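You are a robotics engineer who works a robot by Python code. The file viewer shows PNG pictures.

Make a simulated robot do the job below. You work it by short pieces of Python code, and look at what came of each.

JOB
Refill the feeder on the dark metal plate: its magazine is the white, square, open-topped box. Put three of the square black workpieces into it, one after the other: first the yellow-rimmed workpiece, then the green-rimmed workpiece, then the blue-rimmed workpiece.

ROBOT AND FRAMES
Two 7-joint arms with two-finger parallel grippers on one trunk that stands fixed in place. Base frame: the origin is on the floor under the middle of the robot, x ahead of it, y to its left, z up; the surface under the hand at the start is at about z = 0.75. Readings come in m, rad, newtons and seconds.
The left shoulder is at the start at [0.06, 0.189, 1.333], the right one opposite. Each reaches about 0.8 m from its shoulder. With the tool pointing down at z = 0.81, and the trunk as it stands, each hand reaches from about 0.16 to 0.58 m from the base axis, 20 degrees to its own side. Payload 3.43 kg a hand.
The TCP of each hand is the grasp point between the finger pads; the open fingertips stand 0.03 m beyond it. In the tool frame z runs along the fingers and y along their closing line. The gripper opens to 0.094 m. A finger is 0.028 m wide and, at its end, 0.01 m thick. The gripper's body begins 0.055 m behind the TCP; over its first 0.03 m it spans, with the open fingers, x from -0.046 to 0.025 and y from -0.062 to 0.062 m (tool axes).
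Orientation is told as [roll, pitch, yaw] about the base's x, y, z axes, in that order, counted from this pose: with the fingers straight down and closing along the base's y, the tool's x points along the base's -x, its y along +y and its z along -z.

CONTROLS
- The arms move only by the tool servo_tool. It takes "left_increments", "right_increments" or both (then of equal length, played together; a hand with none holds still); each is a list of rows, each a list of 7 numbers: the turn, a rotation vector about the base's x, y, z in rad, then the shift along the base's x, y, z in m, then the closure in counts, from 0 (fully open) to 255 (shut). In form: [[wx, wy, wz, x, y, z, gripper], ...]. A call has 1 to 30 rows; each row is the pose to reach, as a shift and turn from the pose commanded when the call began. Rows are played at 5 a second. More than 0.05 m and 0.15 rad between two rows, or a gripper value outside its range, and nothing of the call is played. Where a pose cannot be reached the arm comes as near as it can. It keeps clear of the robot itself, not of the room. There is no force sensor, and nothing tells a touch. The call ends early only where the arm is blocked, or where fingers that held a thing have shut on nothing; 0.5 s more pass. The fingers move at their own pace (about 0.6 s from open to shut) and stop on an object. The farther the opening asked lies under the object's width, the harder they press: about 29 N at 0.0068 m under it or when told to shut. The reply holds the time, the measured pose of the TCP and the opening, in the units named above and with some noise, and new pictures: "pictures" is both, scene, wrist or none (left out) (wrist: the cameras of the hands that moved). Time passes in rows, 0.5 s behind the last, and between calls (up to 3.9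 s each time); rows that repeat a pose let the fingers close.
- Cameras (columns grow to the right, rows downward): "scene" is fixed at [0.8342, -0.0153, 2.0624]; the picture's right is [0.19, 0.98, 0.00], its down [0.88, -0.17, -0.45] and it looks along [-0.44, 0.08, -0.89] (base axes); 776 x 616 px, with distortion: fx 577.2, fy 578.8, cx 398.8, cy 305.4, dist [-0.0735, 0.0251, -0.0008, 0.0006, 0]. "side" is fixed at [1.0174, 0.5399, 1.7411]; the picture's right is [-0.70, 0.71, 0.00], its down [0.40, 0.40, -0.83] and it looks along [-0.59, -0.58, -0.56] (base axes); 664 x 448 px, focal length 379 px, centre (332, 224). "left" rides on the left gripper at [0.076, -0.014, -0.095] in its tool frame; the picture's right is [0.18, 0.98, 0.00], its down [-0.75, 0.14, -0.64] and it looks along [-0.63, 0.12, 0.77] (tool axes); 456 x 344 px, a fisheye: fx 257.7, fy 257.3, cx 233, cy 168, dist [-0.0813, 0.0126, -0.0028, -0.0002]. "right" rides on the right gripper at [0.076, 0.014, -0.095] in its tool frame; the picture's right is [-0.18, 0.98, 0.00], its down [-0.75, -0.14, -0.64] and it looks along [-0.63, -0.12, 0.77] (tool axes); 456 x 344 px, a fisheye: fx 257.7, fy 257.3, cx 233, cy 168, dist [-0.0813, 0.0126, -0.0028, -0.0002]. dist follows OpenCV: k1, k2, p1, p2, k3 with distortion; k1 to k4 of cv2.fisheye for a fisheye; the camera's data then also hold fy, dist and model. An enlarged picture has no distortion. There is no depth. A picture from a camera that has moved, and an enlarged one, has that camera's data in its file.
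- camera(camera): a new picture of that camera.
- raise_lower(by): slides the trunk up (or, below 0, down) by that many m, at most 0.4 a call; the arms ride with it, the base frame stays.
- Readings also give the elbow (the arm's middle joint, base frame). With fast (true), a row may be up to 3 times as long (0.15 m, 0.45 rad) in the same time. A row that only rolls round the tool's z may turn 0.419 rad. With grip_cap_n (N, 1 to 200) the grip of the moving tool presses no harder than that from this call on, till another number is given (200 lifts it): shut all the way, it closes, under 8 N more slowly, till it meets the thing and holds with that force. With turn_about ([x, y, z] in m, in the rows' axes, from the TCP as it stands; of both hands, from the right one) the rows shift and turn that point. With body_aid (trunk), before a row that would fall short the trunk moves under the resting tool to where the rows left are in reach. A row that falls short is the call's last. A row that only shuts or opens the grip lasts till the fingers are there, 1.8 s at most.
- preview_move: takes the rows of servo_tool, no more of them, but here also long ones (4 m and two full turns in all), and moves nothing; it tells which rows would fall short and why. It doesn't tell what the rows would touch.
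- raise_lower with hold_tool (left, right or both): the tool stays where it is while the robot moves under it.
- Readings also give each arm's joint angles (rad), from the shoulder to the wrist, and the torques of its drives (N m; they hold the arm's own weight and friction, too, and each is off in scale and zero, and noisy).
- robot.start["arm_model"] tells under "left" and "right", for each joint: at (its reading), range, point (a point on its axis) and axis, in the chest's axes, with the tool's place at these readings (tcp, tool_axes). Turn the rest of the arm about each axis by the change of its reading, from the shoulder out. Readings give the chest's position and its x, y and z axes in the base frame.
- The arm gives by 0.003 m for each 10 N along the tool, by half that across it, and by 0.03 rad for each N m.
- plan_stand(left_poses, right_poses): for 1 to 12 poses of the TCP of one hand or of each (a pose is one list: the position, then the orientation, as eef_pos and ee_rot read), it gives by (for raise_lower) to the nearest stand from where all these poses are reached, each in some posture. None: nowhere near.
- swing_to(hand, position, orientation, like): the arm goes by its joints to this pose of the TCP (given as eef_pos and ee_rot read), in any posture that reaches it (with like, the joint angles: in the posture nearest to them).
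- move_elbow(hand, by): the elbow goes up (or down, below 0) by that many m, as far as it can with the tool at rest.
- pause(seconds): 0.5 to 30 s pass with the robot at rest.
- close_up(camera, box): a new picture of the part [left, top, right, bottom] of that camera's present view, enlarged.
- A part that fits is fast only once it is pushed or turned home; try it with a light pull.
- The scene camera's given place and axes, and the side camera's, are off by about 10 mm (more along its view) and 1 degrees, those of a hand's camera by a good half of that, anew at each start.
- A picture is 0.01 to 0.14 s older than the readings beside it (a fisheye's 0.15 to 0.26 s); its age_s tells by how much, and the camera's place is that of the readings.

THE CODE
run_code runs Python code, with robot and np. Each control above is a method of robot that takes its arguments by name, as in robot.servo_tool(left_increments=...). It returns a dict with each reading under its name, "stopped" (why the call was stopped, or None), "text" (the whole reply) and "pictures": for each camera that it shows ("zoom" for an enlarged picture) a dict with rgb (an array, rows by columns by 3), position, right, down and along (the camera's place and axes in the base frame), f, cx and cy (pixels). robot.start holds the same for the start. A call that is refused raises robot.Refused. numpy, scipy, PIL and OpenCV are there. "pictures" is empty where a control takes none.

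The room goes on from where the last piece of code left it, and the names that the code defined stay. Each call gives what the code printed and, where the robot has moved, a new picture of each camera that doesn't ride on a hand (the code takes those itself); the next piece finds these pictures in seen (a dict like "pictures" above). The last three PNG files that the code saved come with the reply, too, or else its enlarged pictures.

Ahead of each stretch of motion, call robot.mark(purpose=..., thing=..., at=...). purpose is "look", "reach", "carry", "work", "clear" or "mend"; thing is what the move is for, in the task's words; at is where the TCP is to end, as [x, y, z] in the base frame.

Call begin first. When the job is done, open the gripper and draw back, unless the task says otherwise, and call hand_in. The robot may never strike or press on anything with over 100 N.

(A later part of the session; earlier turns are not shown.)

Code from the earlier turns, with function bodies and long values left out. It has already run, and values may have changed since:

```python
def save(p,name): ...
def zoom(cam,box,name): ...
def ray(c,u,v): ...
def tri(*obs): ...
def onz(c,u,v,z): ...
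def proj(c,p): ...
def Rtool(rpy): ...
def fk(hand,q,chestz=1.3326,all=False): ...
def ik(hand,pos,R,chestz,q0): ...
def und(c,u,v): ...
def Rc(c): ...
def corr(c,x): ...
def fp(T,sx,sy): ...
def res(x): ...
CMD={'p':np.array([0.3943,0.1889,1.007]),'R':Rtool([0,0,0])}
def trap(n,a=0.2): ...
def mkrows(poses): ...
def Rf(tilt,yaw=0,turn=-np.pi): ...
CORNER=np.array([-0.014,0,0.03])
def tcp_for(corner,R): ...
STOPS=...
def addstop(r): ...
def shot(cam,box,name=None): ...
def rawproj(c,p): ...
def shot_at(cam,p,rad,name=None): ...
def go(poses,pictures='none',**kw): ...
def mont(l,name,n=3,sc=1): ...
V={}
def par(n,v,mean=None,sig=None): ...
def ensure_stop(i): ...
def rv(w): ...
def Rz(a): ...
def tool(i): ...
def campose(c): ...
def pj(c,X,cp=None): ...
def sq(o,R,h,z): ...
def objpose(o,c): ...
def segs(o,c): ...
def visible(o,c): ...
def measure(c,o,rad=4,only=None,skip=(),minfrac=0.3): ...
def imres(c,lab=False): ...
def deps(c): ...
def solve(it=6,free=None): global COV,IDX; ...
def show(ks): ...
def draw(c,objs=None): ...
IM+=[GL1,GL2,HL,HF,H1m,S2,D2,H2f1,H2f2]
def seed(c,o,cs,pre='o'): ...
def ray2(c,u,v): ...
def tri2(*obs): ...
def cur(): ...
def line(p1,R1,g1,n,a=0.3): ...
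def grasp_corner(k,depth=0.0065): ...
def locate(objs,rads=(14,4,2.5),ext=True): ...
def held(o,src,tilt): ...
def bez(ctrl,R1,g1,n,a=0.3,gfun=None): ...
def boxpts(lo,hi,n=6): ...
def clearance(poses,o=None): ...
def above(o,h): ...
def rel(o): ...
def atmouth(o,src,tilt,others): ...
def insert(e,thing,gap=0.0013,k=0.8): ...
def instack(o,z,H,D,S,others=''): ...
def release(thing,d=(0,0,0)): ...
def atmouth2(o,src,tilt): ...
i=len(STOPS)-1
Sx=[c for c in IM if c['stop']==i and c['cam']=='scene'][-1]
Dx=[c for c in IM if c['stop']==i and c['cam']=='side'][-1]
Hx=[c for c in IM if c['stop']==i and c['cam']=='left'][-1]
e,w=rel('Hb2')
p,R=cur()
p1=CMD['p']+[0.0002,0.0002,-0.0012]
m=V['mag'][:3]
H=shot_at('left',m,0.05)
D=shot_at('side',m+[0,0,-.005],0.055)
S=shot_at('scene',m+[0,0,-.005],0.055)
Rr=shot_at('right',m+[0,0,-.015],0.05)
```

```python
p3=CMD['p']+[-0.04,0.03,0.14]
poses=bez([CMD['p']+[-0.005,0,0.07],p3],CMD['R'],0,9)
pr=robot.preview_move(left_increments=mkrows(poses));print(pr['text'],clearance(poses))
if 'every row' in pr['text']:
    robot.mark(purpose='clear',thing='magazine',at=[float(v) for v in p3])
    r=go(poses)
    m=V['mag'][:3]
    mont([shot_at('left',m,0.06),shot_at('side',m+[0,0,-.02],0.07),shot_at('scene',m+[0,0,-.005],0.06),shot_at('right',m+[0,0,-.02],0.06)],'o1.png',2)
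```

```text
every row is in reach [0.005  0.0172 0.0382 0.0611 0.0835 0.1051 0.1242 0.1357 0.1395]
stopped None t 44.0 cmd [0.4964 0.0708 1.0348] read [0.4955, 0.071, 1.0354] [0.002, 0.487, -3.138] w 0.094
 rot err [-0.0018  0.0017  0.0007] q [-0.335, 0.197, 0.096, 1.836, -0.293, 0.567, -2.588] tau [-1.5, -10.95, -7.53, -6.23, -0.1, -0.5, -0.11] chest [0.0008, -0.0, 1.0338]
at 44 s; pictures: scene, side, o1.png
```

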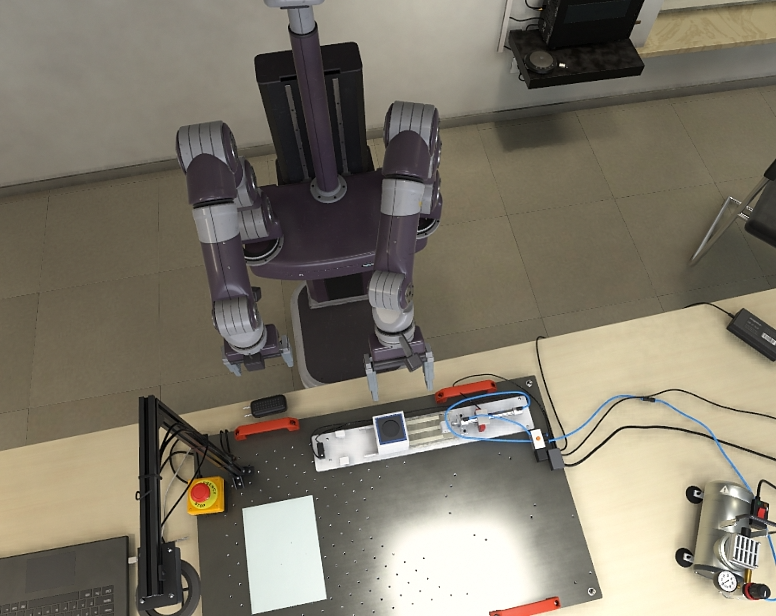

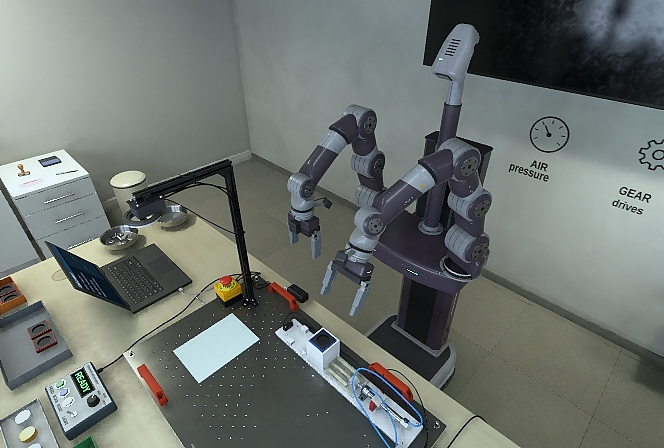

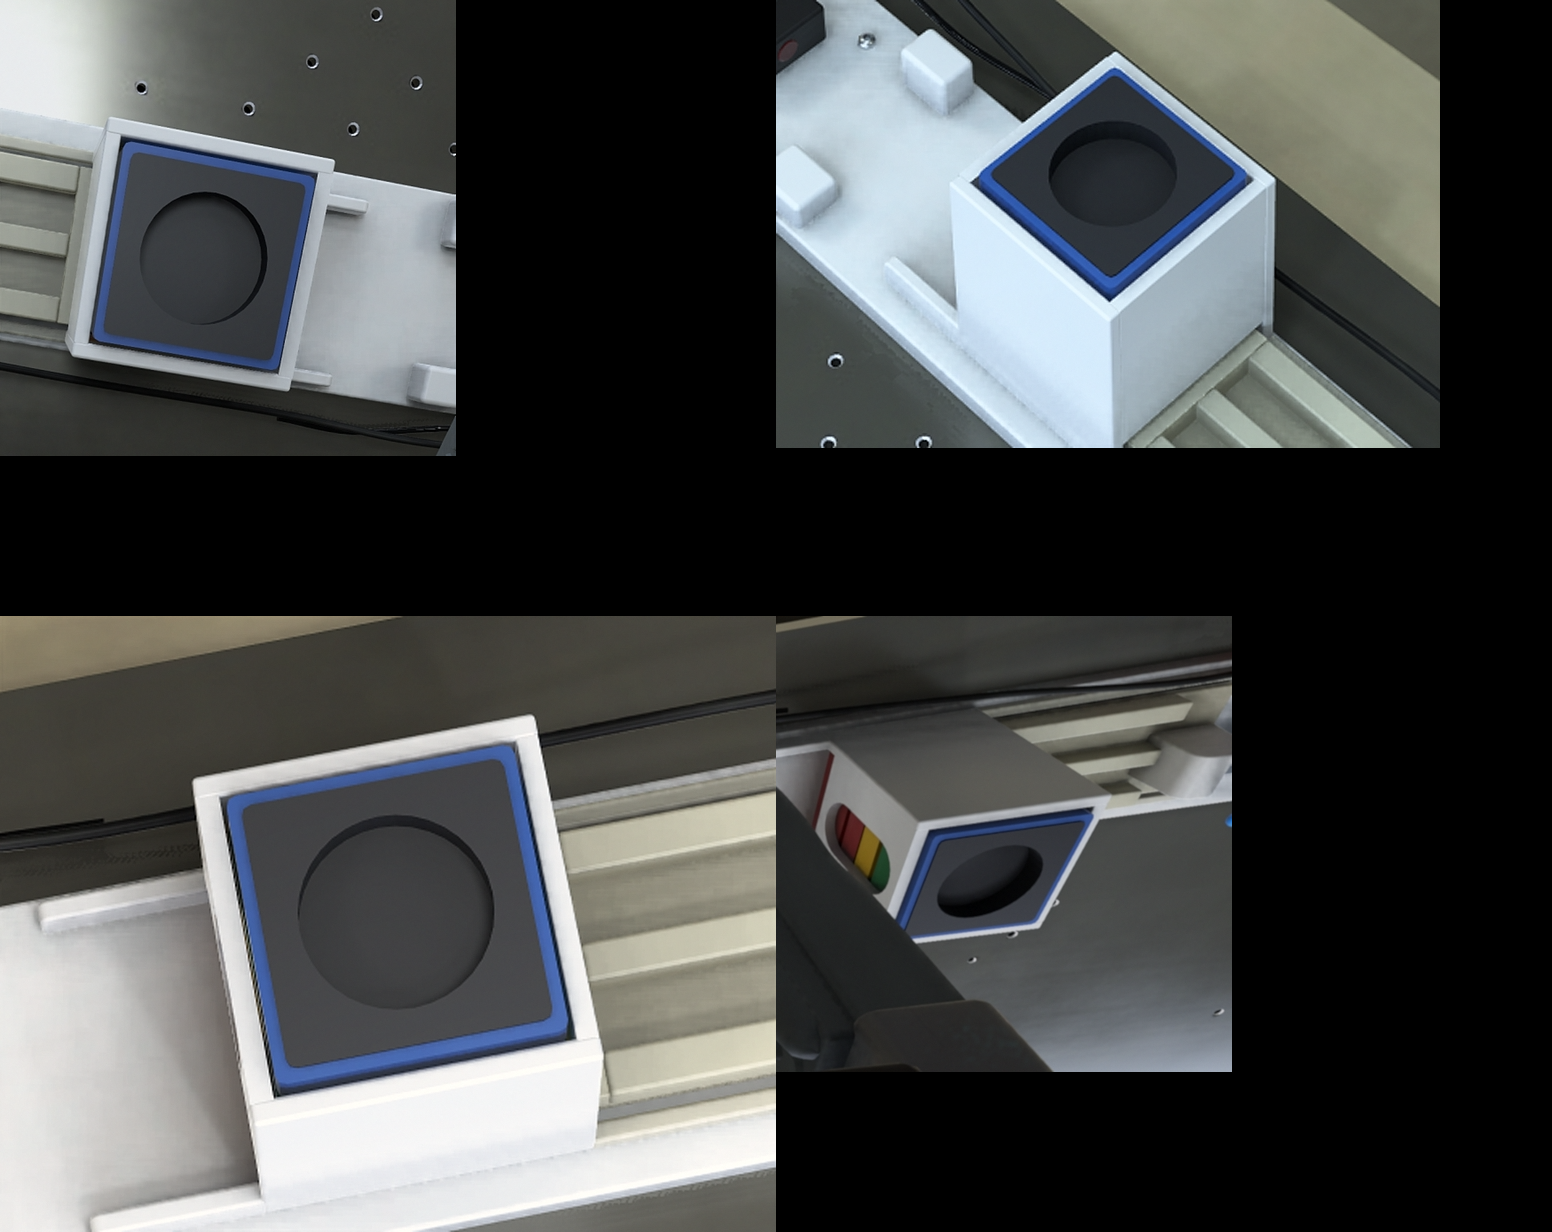

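Request:
hand_in()

```text
Handed in.
```

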